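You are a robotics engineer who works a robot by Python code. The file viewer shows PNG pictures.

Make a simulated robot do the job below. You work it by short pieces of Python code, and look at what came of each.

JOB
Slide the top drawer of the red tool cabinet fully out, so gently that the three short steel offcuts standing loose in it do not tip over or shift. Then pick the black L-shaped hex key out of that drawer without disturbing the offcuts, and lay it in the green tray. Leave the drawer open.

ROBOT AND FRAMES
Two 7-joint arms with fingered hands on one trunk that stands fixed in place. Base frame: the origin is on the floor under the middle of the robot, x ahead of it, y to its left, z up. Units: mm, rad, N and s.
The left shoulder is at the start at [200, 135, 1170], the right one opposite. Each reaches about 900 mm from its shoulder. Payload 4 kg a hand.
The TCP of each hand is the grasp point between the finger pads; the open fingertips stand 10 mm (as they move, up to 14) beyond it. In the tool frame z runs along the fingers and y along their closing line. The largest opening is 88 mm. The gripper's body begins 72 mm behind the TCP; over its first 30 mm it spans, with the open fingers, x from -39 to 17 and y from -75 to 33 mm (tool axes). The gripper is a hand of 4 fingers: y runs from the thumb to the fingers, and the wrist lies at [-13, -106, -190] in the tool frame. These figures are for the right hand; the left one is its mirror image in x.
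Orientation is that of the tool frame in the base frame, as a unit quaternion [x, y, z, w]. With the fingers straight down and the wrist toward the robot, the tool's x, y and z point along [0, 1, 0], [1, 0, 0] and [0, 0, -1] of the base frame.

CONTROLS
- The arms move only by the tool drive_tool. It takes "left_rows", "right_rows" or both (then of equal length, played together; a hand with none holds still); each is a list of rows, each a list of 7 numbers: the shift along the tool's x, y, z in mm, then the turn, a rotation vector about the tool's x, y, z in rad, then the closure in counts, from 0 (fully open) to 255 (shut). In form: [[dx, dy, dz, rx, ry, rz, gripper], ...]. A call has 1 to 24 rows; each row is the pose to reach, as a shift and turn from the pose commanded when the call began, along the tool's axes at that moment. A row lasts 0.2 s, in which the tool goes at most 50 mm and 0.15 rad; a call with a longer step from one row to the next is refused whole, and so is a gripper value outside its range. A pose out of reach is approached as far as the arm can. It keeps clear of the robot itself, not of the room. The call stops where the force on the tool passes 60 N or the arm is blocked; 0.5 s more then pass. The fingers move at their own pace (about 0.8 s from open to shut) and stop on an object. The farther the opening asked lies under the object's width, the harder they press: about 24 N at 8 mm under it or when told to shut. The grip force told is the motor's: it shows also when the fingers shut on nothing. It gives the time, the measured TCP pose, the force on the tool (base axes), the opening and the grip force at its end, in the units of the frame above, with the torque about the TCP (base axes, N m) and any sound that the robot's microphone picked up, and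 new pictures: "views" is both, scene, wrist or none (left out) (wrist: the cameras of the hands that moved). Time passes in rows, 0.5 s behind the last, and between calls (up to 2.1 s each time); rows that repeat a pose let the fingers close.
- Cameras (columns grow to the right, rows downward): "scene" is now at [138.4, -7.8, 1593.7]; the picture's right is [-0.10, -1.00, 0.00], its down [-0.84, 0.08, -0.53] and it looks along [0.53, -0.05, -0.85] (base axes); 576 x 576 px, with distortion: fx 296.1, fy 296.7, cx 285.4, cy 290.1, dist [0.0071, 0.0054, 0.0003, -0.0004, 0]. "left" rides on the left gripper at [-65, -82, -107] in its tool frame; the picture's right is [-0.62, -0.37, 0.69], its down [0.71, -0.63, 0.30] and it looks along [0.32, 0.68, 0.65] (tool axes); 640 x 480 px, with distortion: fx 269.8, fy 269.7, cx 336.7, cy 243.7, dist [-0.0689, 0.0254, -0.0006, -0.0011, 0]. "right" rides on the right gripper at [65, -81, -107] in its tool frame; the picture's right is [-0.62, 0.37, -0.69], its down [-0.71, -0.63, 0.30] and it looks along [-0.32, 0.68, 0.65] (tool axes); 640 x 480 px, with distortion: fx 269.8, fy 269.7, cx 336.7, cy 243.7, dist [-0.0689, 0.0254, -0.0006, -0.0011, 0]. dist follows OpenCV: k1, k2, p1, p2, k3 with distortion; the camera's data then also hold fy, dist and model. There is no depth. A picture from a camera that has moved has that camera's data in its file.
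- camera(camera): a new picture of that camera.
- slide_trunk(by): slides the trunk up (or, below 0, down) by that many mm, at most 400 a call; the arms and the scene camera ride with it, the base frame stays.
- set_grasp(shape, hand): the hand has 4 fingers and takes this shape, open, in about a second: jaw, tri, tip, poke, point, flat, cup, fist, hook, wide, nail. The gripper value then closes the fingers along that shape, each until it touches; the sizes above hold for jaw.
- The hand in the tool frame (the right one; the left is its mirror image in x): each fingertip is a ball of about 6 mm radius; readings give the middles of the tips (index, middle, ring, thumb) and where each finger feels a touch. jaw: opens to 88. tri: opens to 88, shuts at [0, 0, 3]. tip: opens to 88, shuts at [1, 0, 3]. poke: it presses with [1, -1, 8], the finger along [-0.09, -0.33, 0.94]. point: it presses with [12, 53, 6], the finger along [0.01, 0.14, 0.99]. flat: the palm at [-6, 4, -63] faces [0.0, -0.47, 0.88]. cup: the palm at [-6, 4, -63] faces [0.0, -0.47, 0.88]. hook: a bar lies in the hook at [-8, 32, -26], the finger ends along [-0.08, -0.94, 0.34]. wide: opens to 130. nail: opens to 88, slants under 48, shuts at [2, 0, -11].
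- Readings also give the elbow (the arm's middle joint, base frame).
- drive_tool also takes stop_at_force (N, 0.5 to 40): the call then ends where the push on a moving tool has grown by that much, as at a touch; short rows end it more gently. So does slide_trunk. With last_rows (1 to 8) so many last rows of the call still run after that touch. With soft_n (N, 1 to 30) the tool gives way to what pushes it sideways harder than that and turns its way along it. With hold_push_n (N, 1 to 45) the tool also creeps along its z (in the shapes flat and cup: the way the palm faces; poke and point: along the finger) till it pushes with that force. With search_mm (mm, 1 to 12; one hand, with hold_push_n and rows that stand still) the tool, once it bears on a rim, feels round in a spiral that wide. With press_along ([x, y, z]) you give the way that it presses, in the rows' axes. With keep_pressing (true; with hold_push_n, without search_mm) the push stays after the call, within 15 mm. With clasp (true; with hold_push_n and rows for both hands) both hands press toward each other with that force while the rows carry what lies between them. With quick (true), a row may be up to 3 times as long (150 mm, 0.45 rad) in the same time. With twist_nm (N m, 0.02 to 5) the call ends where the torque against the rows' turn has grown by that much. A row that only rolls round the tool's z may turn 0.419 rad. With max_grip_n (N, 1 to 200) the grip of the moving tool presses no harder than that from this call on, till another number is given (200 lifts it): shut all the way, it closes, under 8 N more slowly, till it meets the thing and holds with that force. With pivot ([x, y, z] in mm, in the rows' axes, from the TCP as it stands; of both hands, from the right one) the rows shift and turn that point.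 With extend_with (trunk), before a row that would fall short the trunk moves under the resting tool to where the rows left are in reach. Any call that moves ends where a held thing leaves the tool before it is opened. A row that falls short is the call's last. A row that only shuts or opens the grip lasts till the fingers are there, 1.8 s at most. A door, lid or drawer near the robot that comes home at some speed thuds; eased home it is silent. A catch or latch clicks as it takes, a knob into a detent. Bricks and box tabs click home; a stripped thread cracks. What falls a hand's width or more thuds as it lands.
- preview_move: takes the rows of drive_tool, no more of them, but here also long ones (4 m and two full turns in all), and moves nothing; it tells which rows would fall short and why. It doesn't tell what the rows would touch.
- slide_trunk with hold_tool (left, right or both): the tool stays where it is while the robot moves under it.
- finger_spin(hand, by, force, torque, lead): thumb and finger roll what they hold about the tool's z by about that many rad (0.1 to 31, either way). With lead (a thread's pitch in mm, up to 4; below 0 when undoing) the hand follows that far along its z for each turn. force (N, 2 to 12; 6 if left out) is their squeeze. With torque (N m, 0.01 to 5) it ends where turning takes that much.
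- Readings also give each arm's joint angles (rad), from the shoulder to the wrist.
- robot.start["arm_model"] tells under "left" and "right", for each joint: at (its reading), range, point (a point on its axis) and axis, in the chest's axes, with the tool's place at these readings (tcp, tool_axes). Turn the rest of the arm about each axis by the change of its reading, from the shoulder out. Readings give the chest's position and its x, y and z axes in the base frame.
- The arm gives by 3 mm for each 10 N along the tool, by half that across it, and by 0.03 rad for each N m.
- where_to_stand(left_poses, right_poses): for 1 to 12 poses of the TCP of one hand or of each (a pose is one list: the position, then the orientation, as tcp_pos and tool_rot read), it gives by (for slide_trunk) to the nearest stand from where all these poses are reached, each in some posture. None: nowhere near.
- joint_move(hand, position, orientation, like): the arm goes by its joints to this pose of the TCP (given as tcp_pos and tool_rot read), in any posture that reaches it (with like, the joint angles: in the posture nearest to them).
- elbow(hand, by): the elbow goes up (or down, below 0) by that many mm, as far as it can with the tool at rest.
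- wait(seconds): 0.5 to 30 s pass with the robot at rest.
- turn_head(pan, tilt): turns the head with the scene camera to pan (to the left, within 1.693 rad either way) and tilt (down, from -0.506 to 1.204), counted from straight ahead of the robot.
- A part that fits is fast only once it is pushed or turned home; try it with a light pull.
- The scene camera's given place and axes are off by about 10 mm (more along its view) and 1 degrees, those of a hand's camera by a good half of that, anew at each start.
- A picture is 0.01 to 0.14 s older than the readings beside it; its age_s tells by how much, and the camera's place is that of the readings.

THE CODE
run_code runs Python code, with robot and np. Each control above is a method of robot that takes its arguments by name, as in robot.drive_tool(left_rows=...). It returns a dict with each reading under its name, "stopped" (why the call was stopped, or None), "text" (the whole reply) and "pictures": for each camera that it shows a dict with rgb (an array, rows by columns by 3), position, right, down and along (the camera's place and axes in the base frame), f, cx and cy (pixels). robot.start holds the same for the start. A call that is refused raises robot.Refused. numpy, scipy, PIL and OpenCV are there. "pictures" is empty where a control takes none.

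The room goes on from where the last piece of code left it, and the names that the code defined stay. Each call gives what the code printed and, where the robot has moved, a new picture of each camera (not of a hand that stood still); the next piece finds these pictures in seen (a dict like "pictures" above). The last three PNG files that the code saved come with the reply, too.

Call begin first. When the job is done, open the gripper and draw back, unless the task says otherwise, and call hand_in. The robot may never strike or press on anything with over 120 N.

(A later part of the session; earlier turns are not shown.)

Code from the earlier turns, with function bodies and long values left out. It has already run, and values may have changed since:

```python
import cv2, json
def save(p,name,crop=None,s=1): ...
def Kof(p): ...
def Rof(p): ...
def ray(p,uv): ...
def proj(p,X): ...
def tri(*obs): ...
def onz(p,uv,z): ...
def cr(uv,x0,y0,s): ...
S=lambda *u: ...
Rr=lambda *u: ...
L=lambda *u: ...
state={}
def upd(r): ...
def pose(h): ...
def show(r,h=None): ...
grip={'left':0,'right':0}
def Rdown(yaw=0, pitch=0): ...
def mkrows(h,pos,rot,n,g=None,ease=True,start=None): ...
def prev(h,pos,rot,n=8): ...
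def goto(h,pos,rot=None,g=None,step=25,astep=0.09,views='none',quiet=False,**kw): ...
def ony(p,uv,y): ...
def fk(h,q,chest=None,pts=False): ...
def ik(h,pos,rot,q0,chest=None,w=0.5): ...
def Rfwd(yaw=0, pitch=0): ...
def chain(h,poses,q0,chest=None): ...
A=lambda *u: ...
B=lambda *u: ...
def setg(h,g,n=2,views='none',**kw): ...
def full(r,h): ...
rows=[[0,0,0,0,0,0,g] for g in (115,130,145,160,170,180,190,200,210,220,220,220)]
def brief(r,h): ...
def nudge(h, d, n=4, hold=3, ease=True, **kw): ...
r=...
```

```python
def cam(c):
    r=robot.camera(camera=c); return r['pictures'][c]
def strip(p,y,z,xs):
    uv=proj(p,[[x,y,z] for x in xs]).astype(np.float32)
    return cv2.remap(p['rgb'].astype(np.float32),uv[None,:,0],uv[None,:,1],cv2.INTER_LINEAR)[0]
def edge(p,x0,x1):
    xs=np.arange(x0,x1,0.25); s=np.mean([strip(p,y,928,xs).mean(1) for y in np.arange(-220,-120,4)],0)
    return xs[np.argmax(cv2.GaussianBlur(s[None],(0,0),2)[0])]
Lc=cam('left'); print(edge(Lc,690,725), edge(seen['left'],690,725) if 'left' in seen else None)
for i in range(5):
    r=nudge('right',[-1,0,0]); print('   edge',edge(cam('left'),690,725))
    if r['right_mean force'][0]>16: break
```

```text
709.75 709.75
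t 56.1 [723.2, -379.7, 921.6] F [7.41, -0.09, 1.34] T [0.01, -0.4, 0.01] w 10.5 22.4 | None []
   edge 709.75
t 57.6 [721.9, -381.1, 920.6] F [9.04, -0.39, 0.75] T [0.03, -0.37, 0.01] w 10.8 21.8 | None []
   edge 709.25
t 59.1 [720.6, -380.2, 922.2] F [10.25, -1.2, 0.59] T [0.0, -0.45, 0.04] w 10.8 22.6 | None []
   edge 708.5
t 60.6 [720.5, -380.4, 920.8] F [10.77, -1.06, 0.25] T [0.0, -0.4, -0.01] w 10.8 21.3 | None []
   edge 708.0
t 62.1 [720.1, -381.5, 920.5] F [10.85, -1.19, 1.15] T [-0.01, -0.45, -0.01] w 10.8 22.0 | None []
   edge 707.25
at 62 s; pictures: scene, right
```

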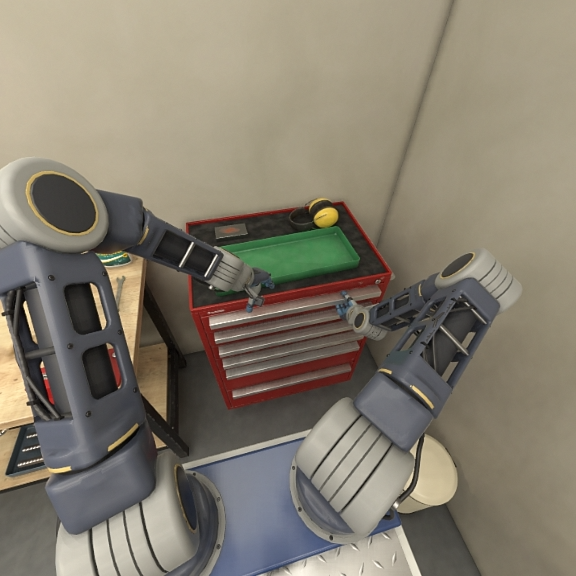

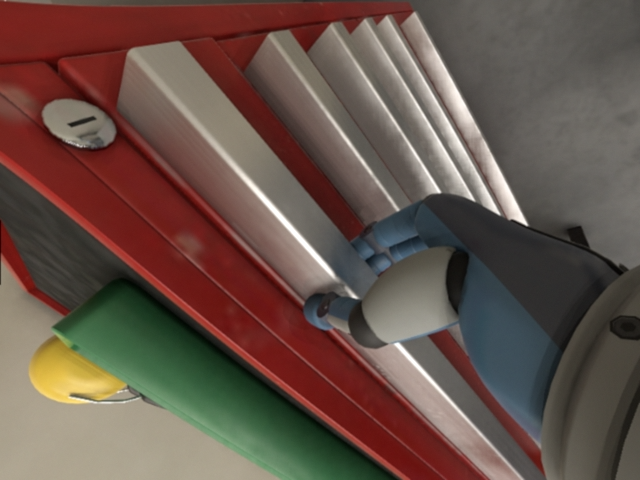

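```python
for i in range(12):
    r=nudge('right',[-1,0,0],hold=2); x=r['right_tcp_pos'][0]; print('   edge',edge(cam('left'),x-35,x+5))
    if r['right_mean force'][0]>20: break
```

```text
t 63.6 [718.1, -380.0, 921.5] F [9.56, -1.0, 0.96] T [0.06, -0.44, 0.0] w 10.7 22.2 | None []
   edge 705.1
t 64.9 [717.6, -380.6, 922.5] F [9.3, -0.58, 0.66] T [0.1, -0.38, -0.03] w 9.8 21.8 | None []
   edge 704.85
t 66.2 [715.4, -380.1, 921.5] F [8.99, -0.54, 1.7] T [0.07, -0.4, 0.0] w 10.1 21.5 | None []
   edge 703.15
t 67.5 [716.0, -380.2, 921.8] F [8.6, -0.61, 1.43] T [0.01, -0.39, -0.04] w 10.1 21.7 | None []
   edge 702.5
t 68.8 [713.6, -379.5, 920.4] F [7.9, -0.78, 1.62] T [0.01, -0.36, 0.0] w 10.1 21.9 | None []
   edge 701.1
t 70.1 [712.5, -379.7, 921.4] F [6.86, -0.49, 1.93] T [0.03, -0.36, 0.0] w 10.1 22.3 | None []
   edge 699.0
t 71.8 [710.7, -381.3, 920.5] F [6.94, 1.24, 1.97] T [-0.03, -0.44, 0.05] w 10.9 22.5 | None []
   edge 697.95
t 73.1 [710.8, -379.4, 922.6] F [6.39, 2.2, 1.96] T [0.1, -0.4, 0.02] w 10.4 21.9 | None []
   edge 697.3
t 74.4 [709.2, -379.2, 920.3] F [5.79, 2.32, 2.85] T [0.1, -0.46, -0.02] w 10.4 21.6 | None []
   edge 695.2
t 75.7 [707.3, -379.6, 921.3] F [5.52, 2.16, 3.35] T [0.07, -0.42, -0.02] w 10.9 21.9 | None []
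   edge 694.05
t 77.0 [705.2, -378.9, 920.4] F [4.93, 1.12, 3.05] T [0.07, -0.4, 0.03] w 10.9 22.4 | None []
   edge 692.45
t 78.4 [705.3, -378.9, 921.1] F [4.49, 1.67, 2.42] T [0.04, -0.42, -0.01] w 10.1 21.7 | None []
   edge 691.55
at 78 s; pictures: scene, right
```

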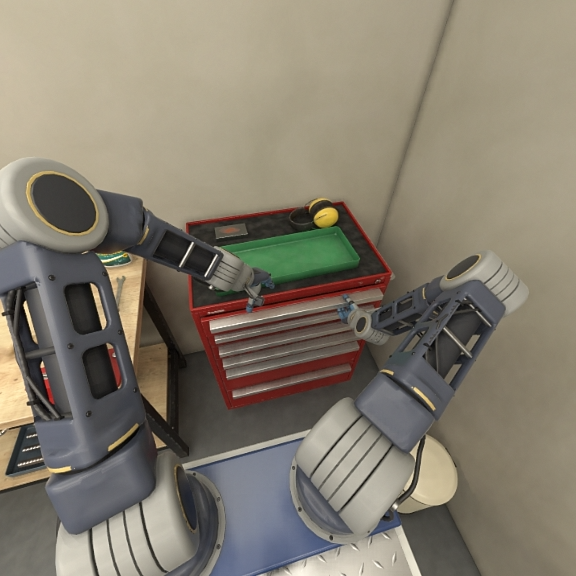

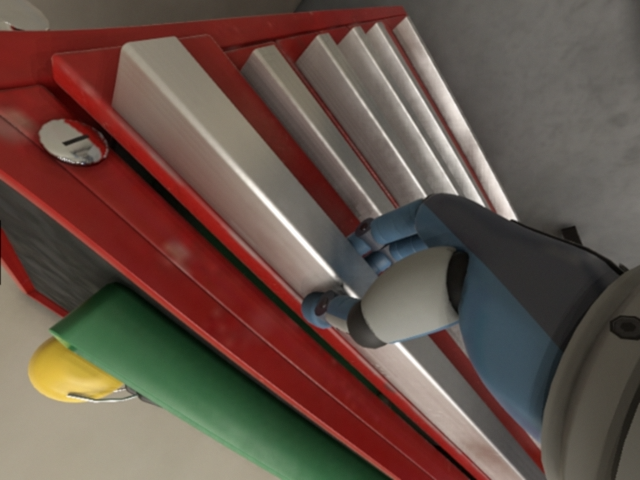

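```python
r=nudge('right',[-8,0,0],n=20,hold=2)
r=nudge('right',[-20,0,0],n=22,hold=2)
r=nudge('right',[-30,0,0],n=22,hold=2)
r=nudge('right',[-30,0,0],n=22,hold=2)
Lc=cam('left'); save(Lc,'a.png',(300,0,640,480),2.2)
```

```text
t 82.9 [697.3, -379.7, 921.2] F [3.43, -0.6, 2.97] T [0.0, -0.41, 0.06] w 10.0 22.3 | None []
t 87.8 [676.8, -378.7, 921.9] F [3.9, 1.47, 0.82] T [0.17, -0.47, 0.03] w 9.8 21.9 | None []
t 92.7 [646.3, -380.1, 921.5] F [4.17, 0.27, 0.08] T [0.03, -0.46, 0.02] w 9.9 22.3 | None []
t 97.6 [617.8, -381.0, 921.2] F [3.59, -0.92, 0.25] T [0.06, -0.49, 0.06] w 10.3 22.2 | None []
at 98 s; pictures: scene, right, a.png
```

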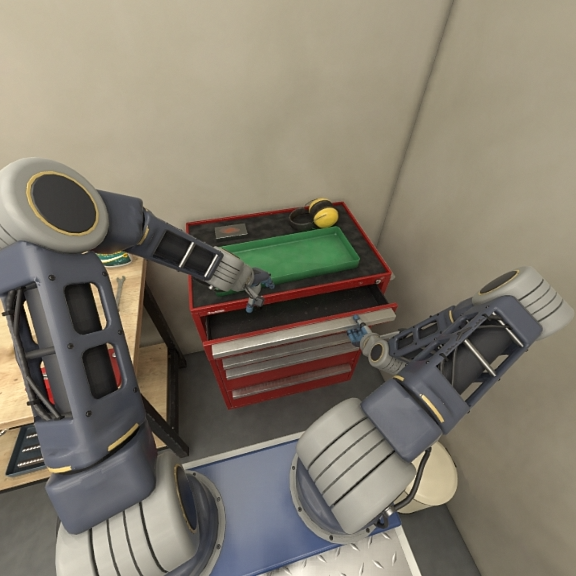

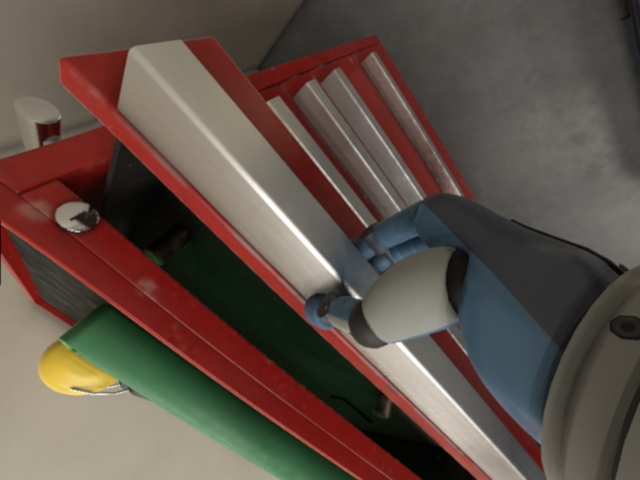

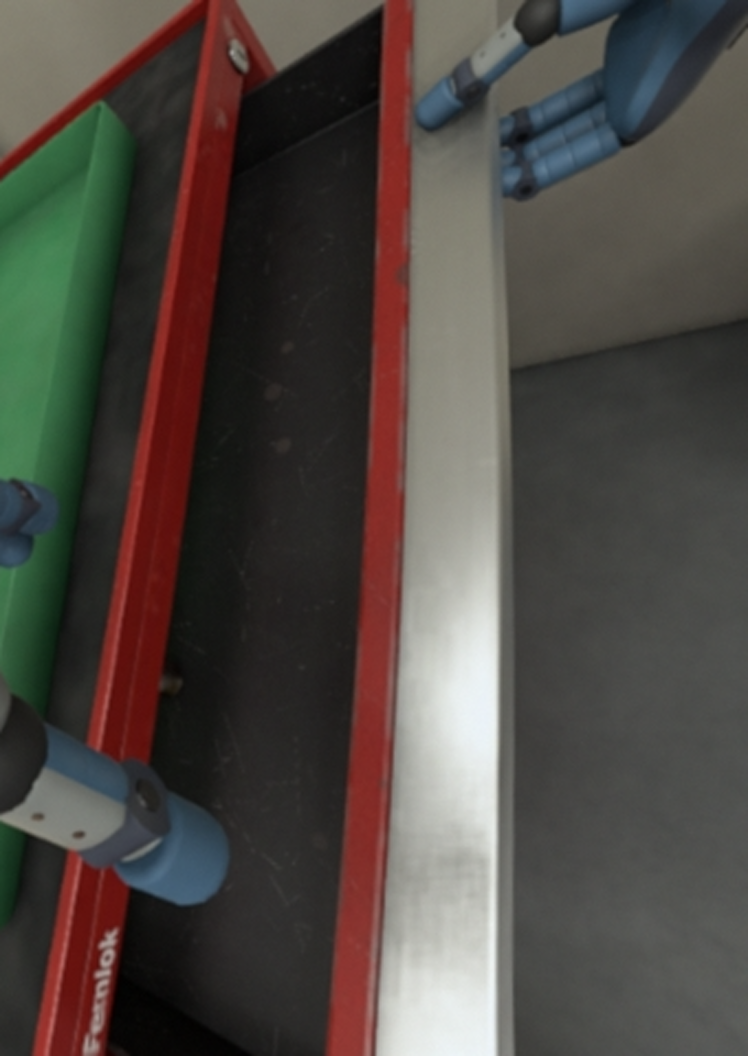

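```python
def gam(p,g=0.55):
    im=p['rgb'] if isinstance(p,dict) else p
    return (255*(im/255.)**g).astype(np.uint8)
RD=[seen['right']]
save(gam(RD[0]),'a.png',(90,130,470,480),3)
for i in range(3):
    r=nudge('right',[-30,0,0],n=22,hold=2,views='wrist'); RD.append(r['pictures']['right'])
save(gam(RD[-1]),'b.png',(90,130,470,480),3)
Lc=cam('left'); save(gam(Lc,0.7),'c.png',(300,0,640,480),2.2)
```

```text
t 102.5 [587.2, -381.2, 922.3] F [3.62, -0.83, 0.82] T [0.06, -0.46, -0.02] w 10.9 22.1 | None []
t 107.4 [557.0, -382.7, 921.9] F [3.4, -1.13, 0.61] T [0.05, -0.47, 0.03] w 10.9 22.0 | None []
t 112.3 [527.2, -381.2, 922.3] F [3.57, -0.66, 1.19] T [0.05, -0.51, 0.0] w 10.9 21.8 | None []
at 112 s; pictures: scene, right, a.png, b.png, c.png
```

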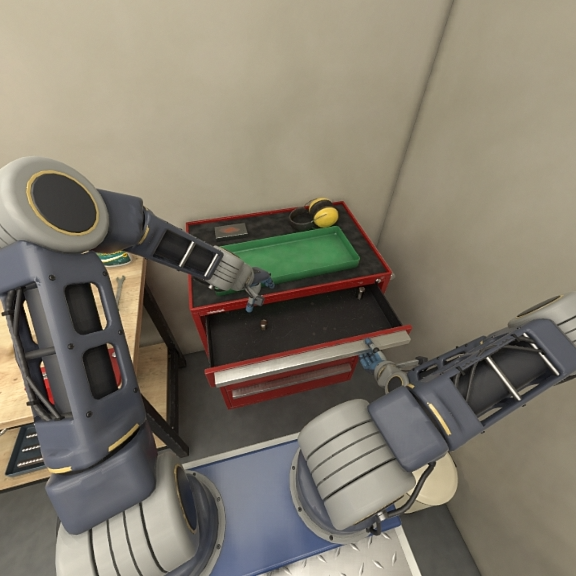

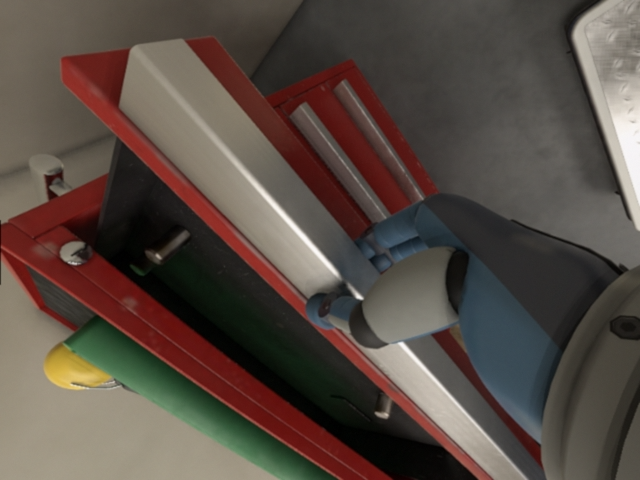

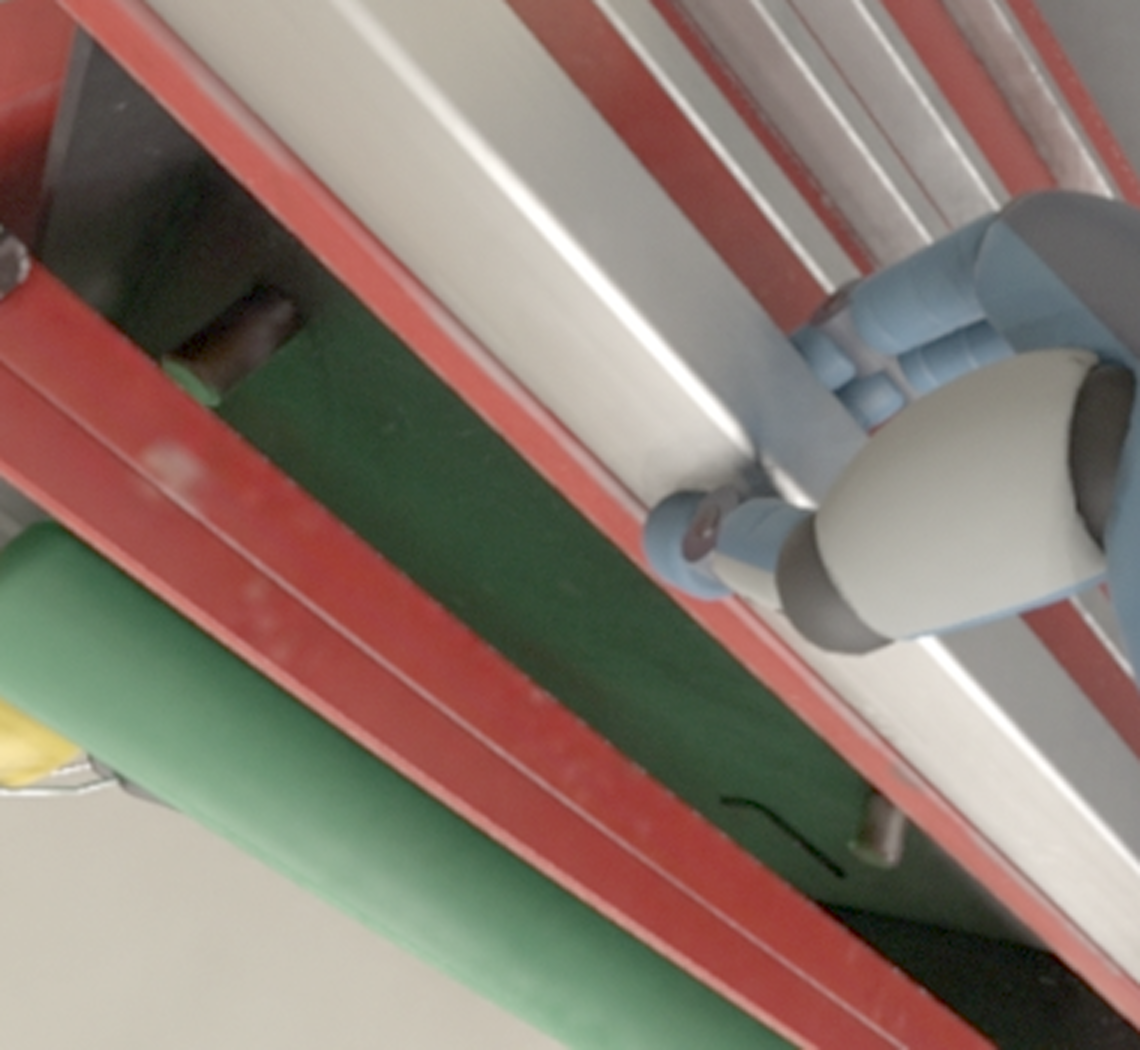

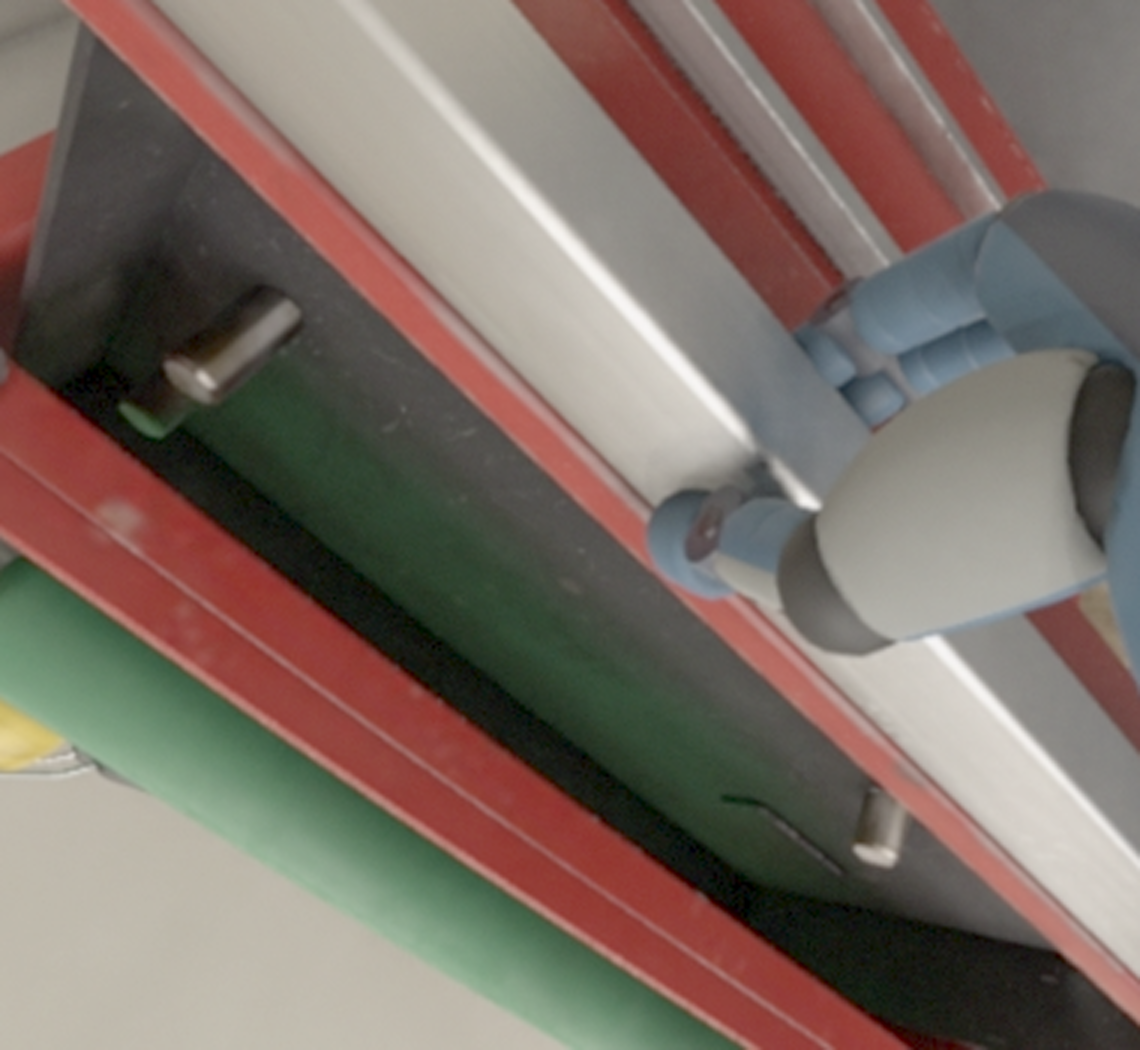

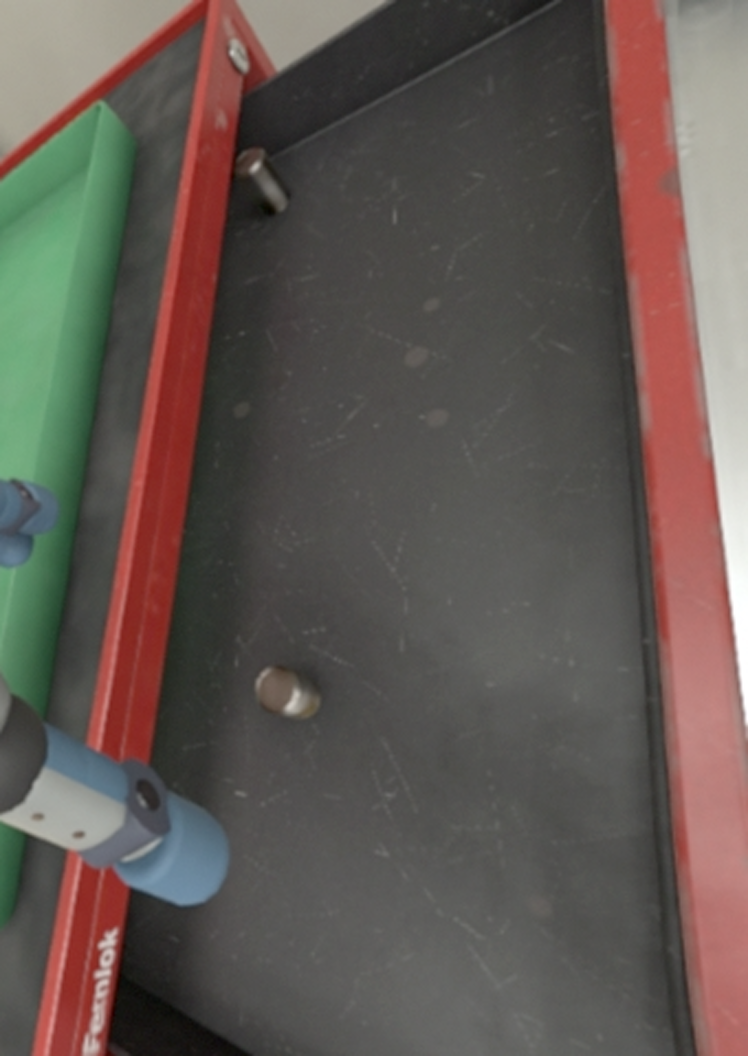

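```python
for i in range(4):
    r=nudge('right',[-22,0,0],n=22,hold=2,views='wrist',stop_at_force=5); RD.append(r['pictures']['right'])
    if r['stopped'] or r.get('right_mean force',r['right_force'])[0]>6.5: break
print(r['right_joint angles'],r['right_elbow'])
save(gam(RD[-1]),'b.png',(90,130,470,480),3)
Lc=cam('left'); save(gam(Lc,0.7),'c.png',(300,0,640,480),2.2)
```

```text
t 115.3 [514.7, -380.9, 921.5] F [-2.4, -0.3, 0.1] T [0.06, -0.46, 0.03] w 11.0 22.5 | stopped in row 12 (right hand): the force on the tool changed by as much as was asked; the commanded pose now lies on the row's line, as far along as the tool got []
[1.433, 1.283, 0.305, 2.309, -0.866, -0.885, 2.487] [259.8, -484.6, 1315.6]
at 115 s; pictures: scene, right, b.png, c.png
```

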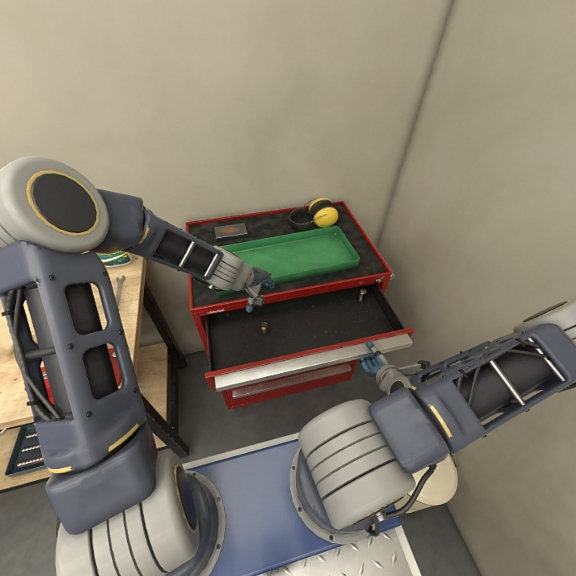

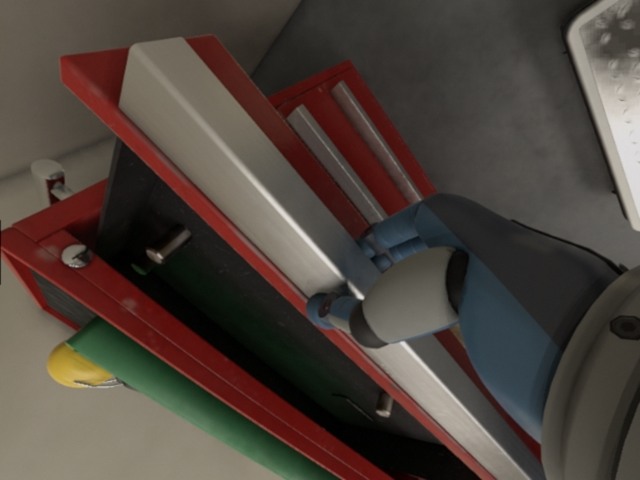

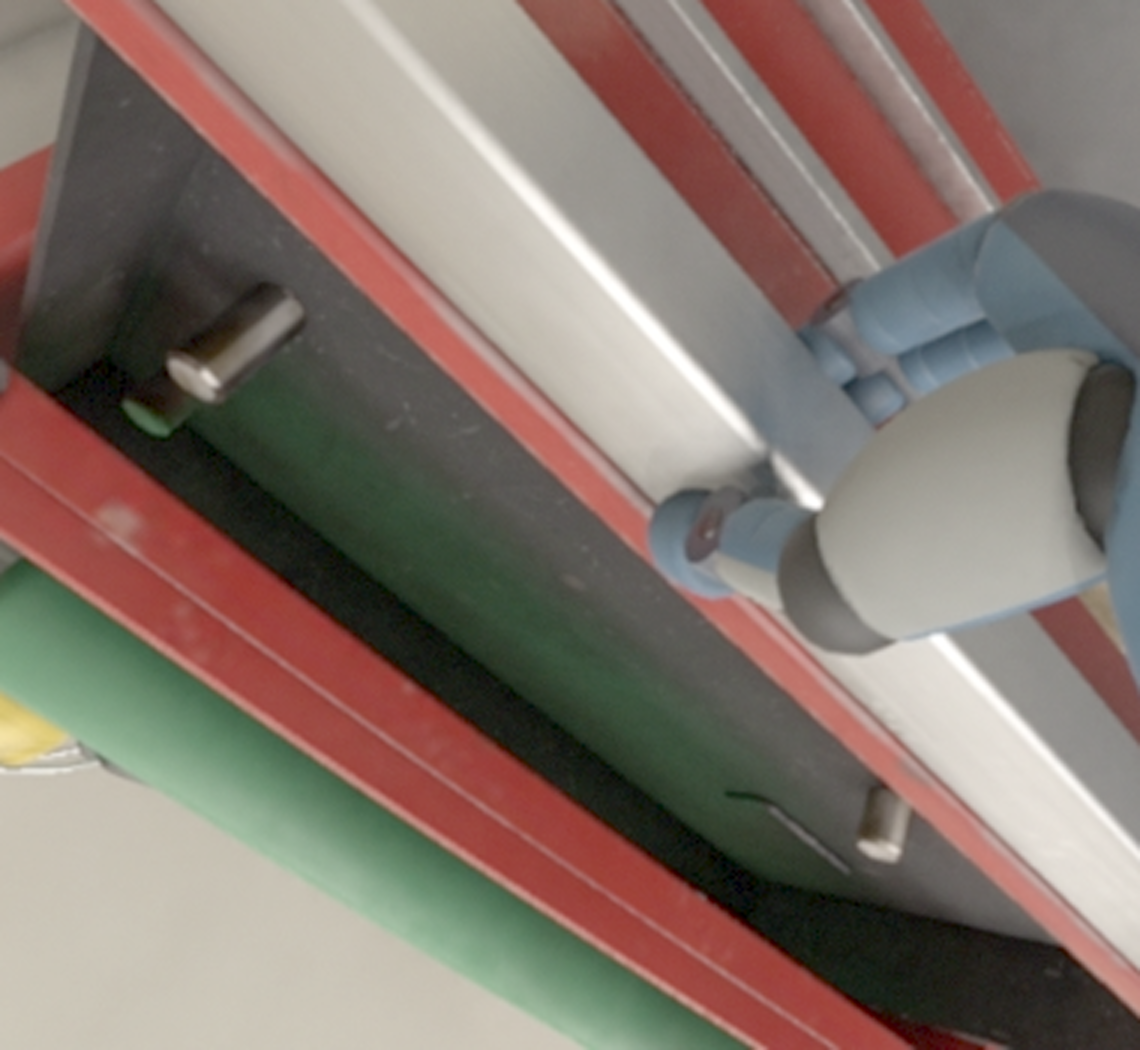

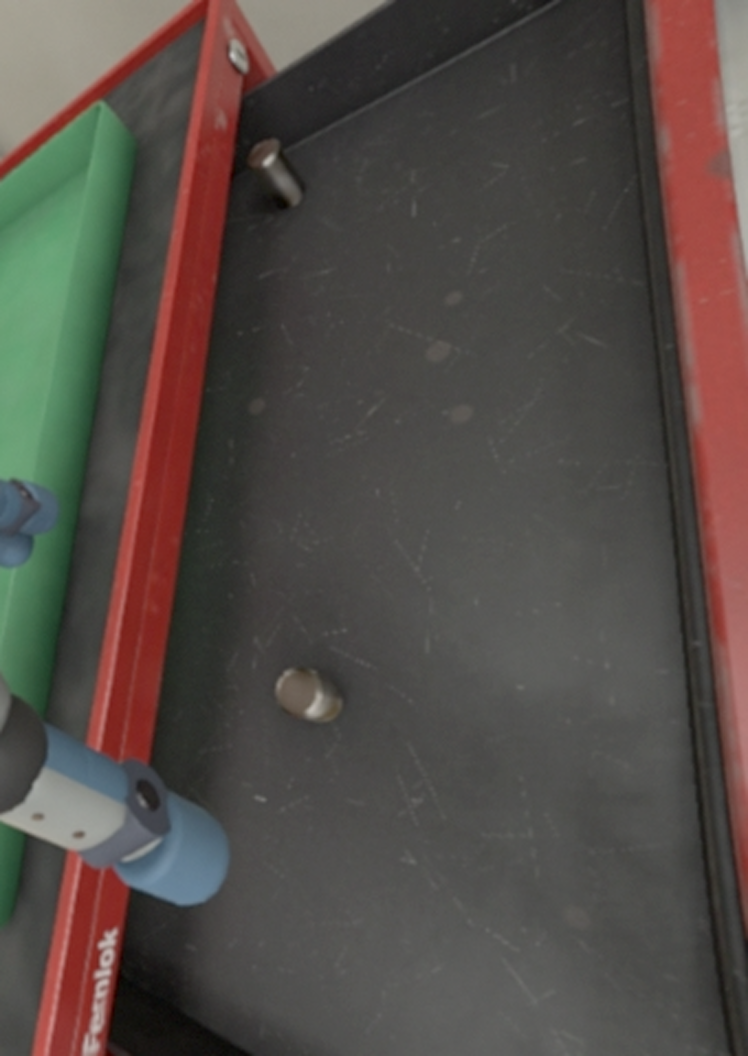

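```python
for i in range(10):
    r=nudge('right',[-1,0,0],hold=2)
    if r['right_mean force'][0]>12: break
```

```text
t 116.5 [514.7, -380.7, 921.4] F [-1.24, -1.89, -0.63] T [0.03, -0.5, 0.0] w 11.0 21.9 | None []
t 117.9 [514.3, -380.7, 921.3] F [2.0, -1.5, -1.17] T [0.1, -0.54, 0.04] w 11.0 21.5 | None []
t 119.2 [514.5, -380.6, 923.4] F [3.54, 1.18, -1.46] T [0.17, -0.47, -0.07] w 10.4 21.7 | None []
t 120.9 [513.6, -379.0, 923.3] F [3.67, -0.12, -2.14] T [0.14, -0.47, -0.04] w 10.0 22.0 | None []
t 122.2 [513.1, -379.2, 923.6] F [3.88, 1.0, -0.98] T [0.09, -0.48, 0.0] w 10.7 22.0 | None []
t 123.5 [512.9, -379.3, 924.0] F [3.17, 1.66, -0.99] T [0.13, -0.55, 0.0] w 10.2 21.9 | None []
t 124.8 [511.3, -381.6, 922.6] F [3.93, -1.73, -2.15] T [-0.05, -0.55, 0.13] w 11.0 22.0 | None []
t 126.5 [510.8, -379.2, 922.4] F [3.41, 2.28, -1.78] T [0.08, -0.48, 0.01] w 10.8 22.6 | None []
t 128.0 [509.3, -379.6, 922.5] F [3.81, 1.04, -0.66] T [-0.04, -0.53, 0.07] w 10.9 21.7 | None []
t 129.3 [508.4, -380.1, 923.2] F [3.89, 0.42, -1.57] T [0.01, -0.54, 0.03] w 10.9 22.0 | None []
at 129 s; pictures: scene, right
```

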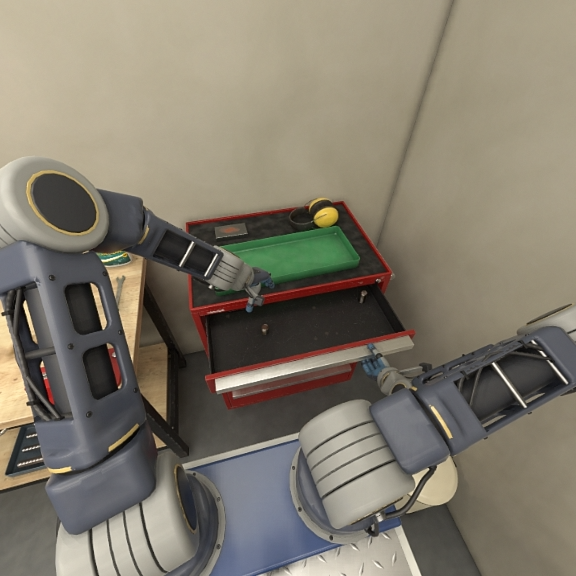

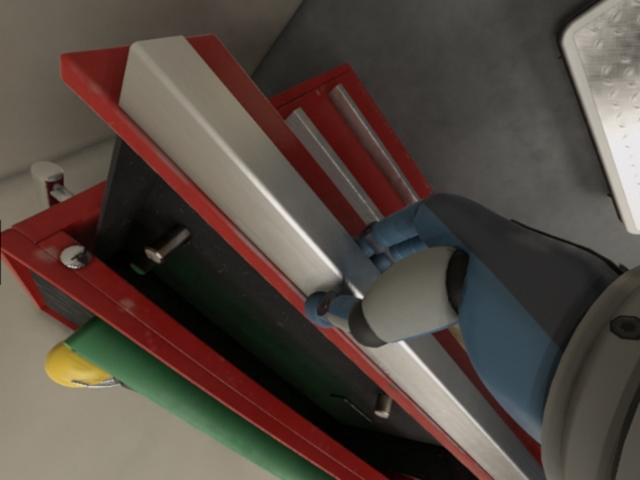

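```python
for i in range(16):
    F=state['right_mean force']
    dz=float(np.clip(F[2]*0.15,-0.5,0.5)); dy=float(np.clip(F[1]*0.1,-0.5,0.5))
    r=nudge('right',[-6,dy,dz],n=9,hold=3)
    if r['stopped'] or r['right_mean force'][0]>6.0: break
print(r['right_joint angles'],r['right_elbow'])
Rc=cam('right'); RD.append(Rc); save(gam(Rc),'b.png',(90,130,470,480),3)
Lc=cam('left'); save(gam(Lc,0.7),'c.png',(300,0,640,480),2.2)
```

```text
t 131.8 [502.6, -382.3, 923.2] F [3.9, -3.76, -1.17] T [-0.02, -0.58, 0.08] w 11.2 22.0 | None []
t 134.3 [496.2, -381.7, 922.5] F [3.75, -1.85, -2.46] T [0.01, -0.6, 0.09] w 11.3 22.4 | None []
t 137.0 [490.0, -381.4, 921.0] F [3.77, -1.63, -1.42] T [-0.02, -0.57, 0.05] w 11.4 22.3 | None []
t 139.5 [485.6, -382.1, 921.9] F [4.06, -1.9, 2.5] T [0.03, -0.48, 0.02] w 10.8 22.3 | None []
t 142.0 [477.1, -382.1, 921.7] F [3.76, -1.8, -1.33] T [-0.05, -0.56, 0.04] w 10.8 22.6 | None []
t 144.5 [472.3, -381.9, 922.5] F [3.78, -2.04, -1.97] T [0.01, -0.56, 0.05] w 10.8 21.5 | None []
t 147.0 [467.2, -380.2, 923.6] F [4.03, 1.08, 2.13] T [0.07, -0.48, -0.02] w 10.5 21.9 | None []
t 149.5 [459.5, -380.1, 921.7] F [3.62, 1.93, 1.13] T [0.17, -0.52, -0.01] w 10.2 21.9 | None []
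t 152.1 [453.6, -379.8, 921.6] F [2.76, 2.61, -1.94] T [0.1, -0.55, -0.02] w 10.2 21.9 | None []
t 154.6 [448.5, -380.2, 923.1] F [4.13, 1.06, -1.37] T [-0.01, -0.56, 0.03] w 10.5 21.7 | None []
t 157.1 [442.0, -380.2, 923.0] F [3.39, -0.15, -2.24] T [0.02, -0.57, 0.07] w 10.5 21.8 | None []
t 159.6 [436.1, -379.2, 922.8] F [3.92, 0.55, 1.33] T [0.03, -0.5, 0.01] w 10.7 22.6 | None []
t 162.1 [431.7, -379.6, 923.3] F [3.61, 2.01, 0.83] T [0.05, -0.49, -0.01] w 10.7 21.4 | None []
t 164.6 [425.7, -380.7, 922.9] F [3.63, 0.05, -0.43] T [-0.1, -0.52, 0.08] w 10.8 22.0 | None []
t 167.1 [417.9, -379.1, 922.2] F [3.58, 2.45, -2.45] T [0.17, -0.58, 0.01] w 10.8 22.1 | None []
t 170.0 [412.7, -379.4, 921.8] F [3.59, 3.08, -3.21] T [0.05, -0.63, 0.03] w 10.7 22.3 | None []
[1.656, 1.278, 0.136, 2.382, -1.176, -0.908, 2.48] [175.2, -492.4, 1319.8]
at 170 s; pictures: scene, right, b.png, c.png
```

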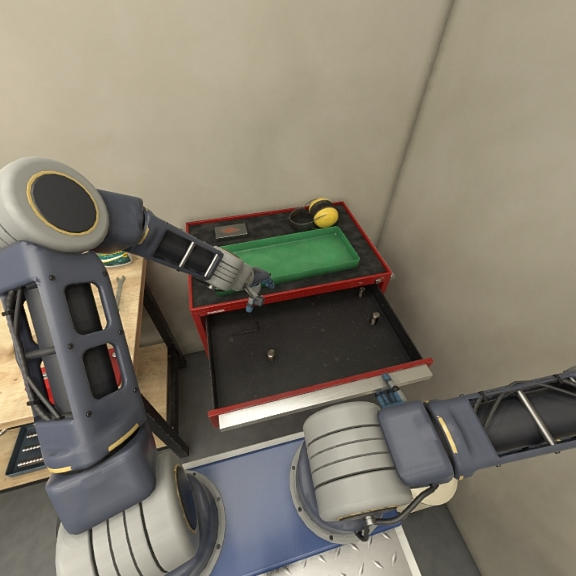

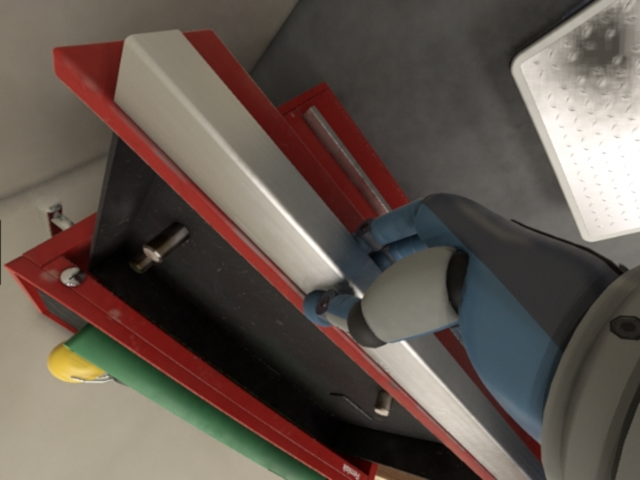

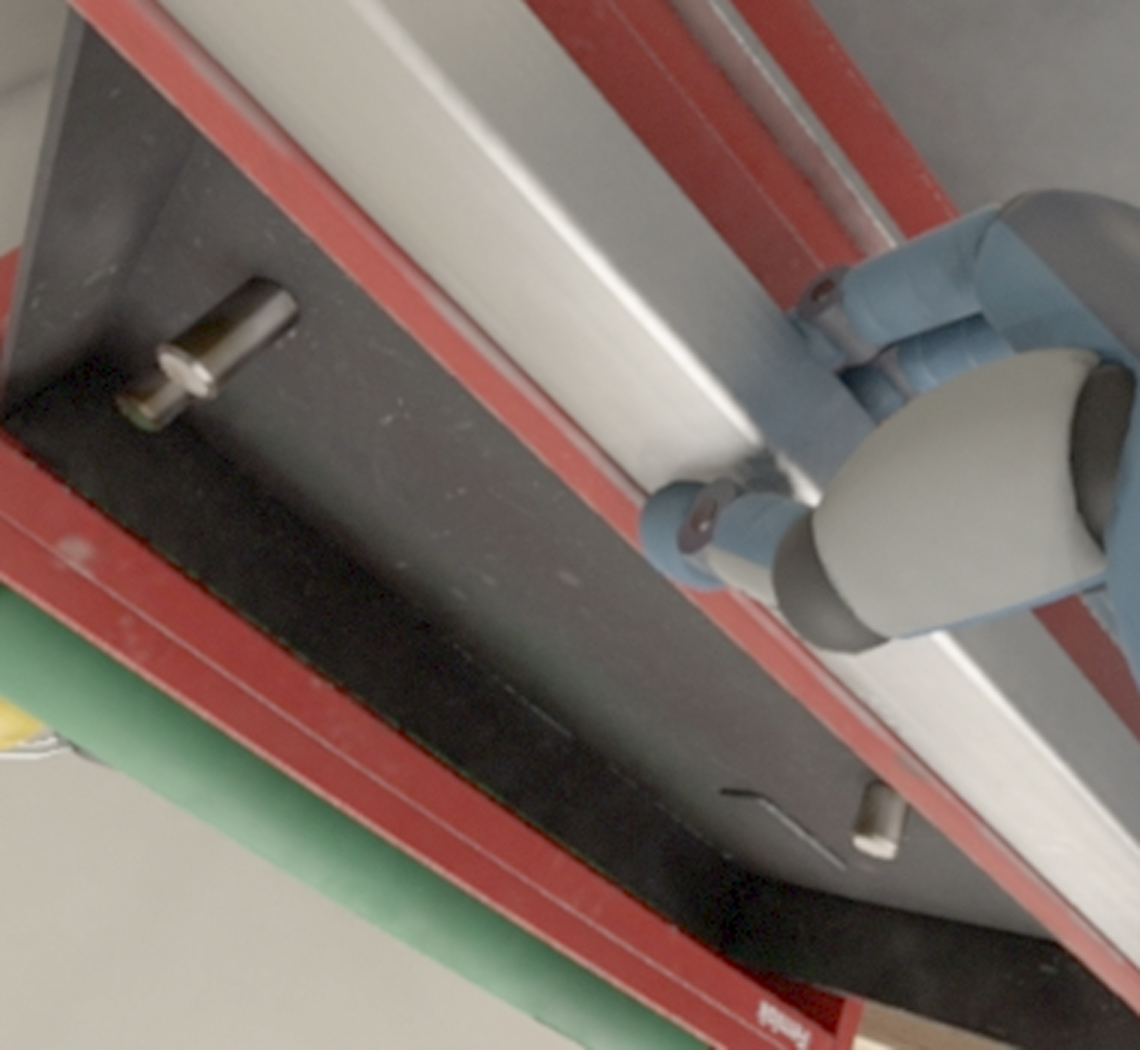

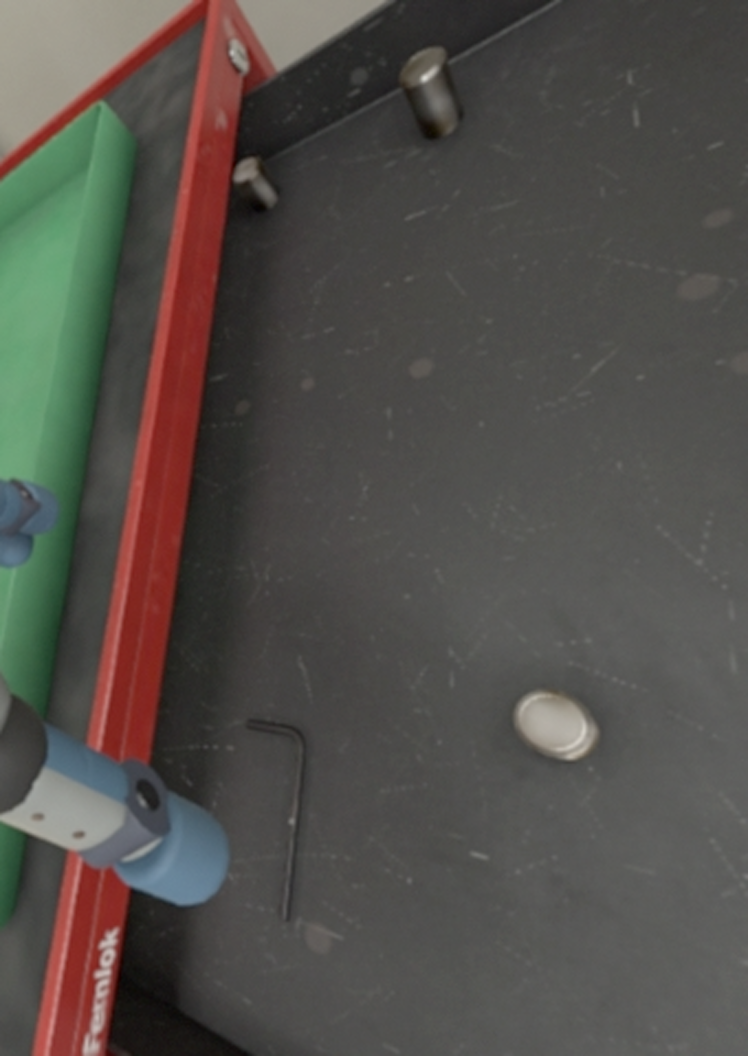

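```python
for i in range(14):
    F=state['right_mean force']
    dz=float(np.clip(F[2]*0.15,-0.5,0.5)); dy=float(np.clip(F[1]*0.1,-0.5,0.5))
    r=nudge('right',[-5,dy,dz],n=9,hold=3)
    if r['stopped'] or r['right_mean force'][0]>6.0: break
full(r,'right')
Rc=cam('right'); RD.append(Rc); save(gam(Rc),'b.png',(90,130,470,480),3)
Lc=cam('left'); save(gam(Lc,0.7),'c.png',(300,0,640,480),2.2)
```

```text
t 172.5 [408.3, -379.8, 921.7] F [4.05, 0.47, 1.74] T [-0.01, -0.54, 0.02] w 10.5 22.0 | None []
t 175.4 [402.1, -380.0, 921.8] F [3.46, -0.45, -1.01] T [-0.07, -0.59, 0.04] w 10.4 21.8 | None []
t 178.0 [397.6, -380.5, 922.2] F [4.26, -1.27, 1.41] T [0.01, -0.54, -0.01] w 10.6 21.9 | None []
t 180.7 [391.3, -380.7, 923.1] F [3.57, 0.9, -1.24] T [0.03, -0.57, 0.03] w 10.5 22.8 | None []
t 183.2 [386.9, -381.1, 923.1] F [3.79, -1.82, 0.39] T [0.02, -0.52, 0.03] w 10.4 22.0 | None []
t 185.7 [381.5, -380.1, 923.1] F [3.15, 0.64, -1.93] T [0.18, -0.57, -0.03] w 9.8 21.9 | None []
t 188.2 [376.5, -380.9, 922.8] F [3.88, -1.81, -2.44] T [-0.01, -0.63, 0.06] w 10.2 21.6 | None []
t 190.7 [373.0, -379.2, 923.2] F [3.93, -0.75, 0.85] T [0.16, -0.55, 0.0] w 10.2 21.9 | None []
t 193.2 [368.1, -380.4, 923.6] F [4.0, -0.72, 1.35] T [0.06, -0.54, 0.05] w 10.9 22.3 | None []
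t 195.7 [363.1, -379.6, 923.2] F [3.84, 0.42, 0.83] T [0.1, -0.54, 0.03] w 10.6 22.2 | None []
t 198.2 [357.4, -380.3, 923.1] F [3.39, -2.28, 1.16] T [-0.05, -0.57, 0.1] w 10.9 22.4 | None []
t 200.8 [352.6, -380.3, 922.5] F [5.61, -0.14, -3.4] T [0.1, -0.61, -0.02] w 10.2 22.1 | None []
t 203.3 [352.6, -380.8, 922.9] F [13.91, -0.7, -3.05] T [-0.13, -0.6, 0.08] w 10.8 22.3 | None []
t 203.3 stopped: None
right_tcp_pos: [352.6, -380.8, 922.9]
right_tool_rot: [0.495, -0.492, 0.507, -0.506]
right_force: [13.4, -2.8, -3.3]
right_mean force: [13.91, -0.7, -3.05]
right_wrist_torque: [-0.13, -0.6, 0.08]
right_gripper_width: 10.8
right_grasp_force: 22.3
right_shape: jaw
right_fingertips: [[1.3, 7.8, 0.6], [-8.0, 6.3, -0.6], [-22.3, 6.9, -0.5], [-1.5, -9.1, 1.0]]
right_touch: [[2.8, 17.6, -19.8], -, [-25.1, 17.9, -20.0], [-1.1, -5.0, 0.7]]
right_joint angles: [1.78, 1.262, 0.026, 2.37, -1.393, -0.92, 2.524]
right_elbow: [126.1, -482.6, 1323.7]
right joints allow a turn about the tool's z of: [0.175, -5.76]
at 203 s; pictures: scene, right, b.png, c.png
```

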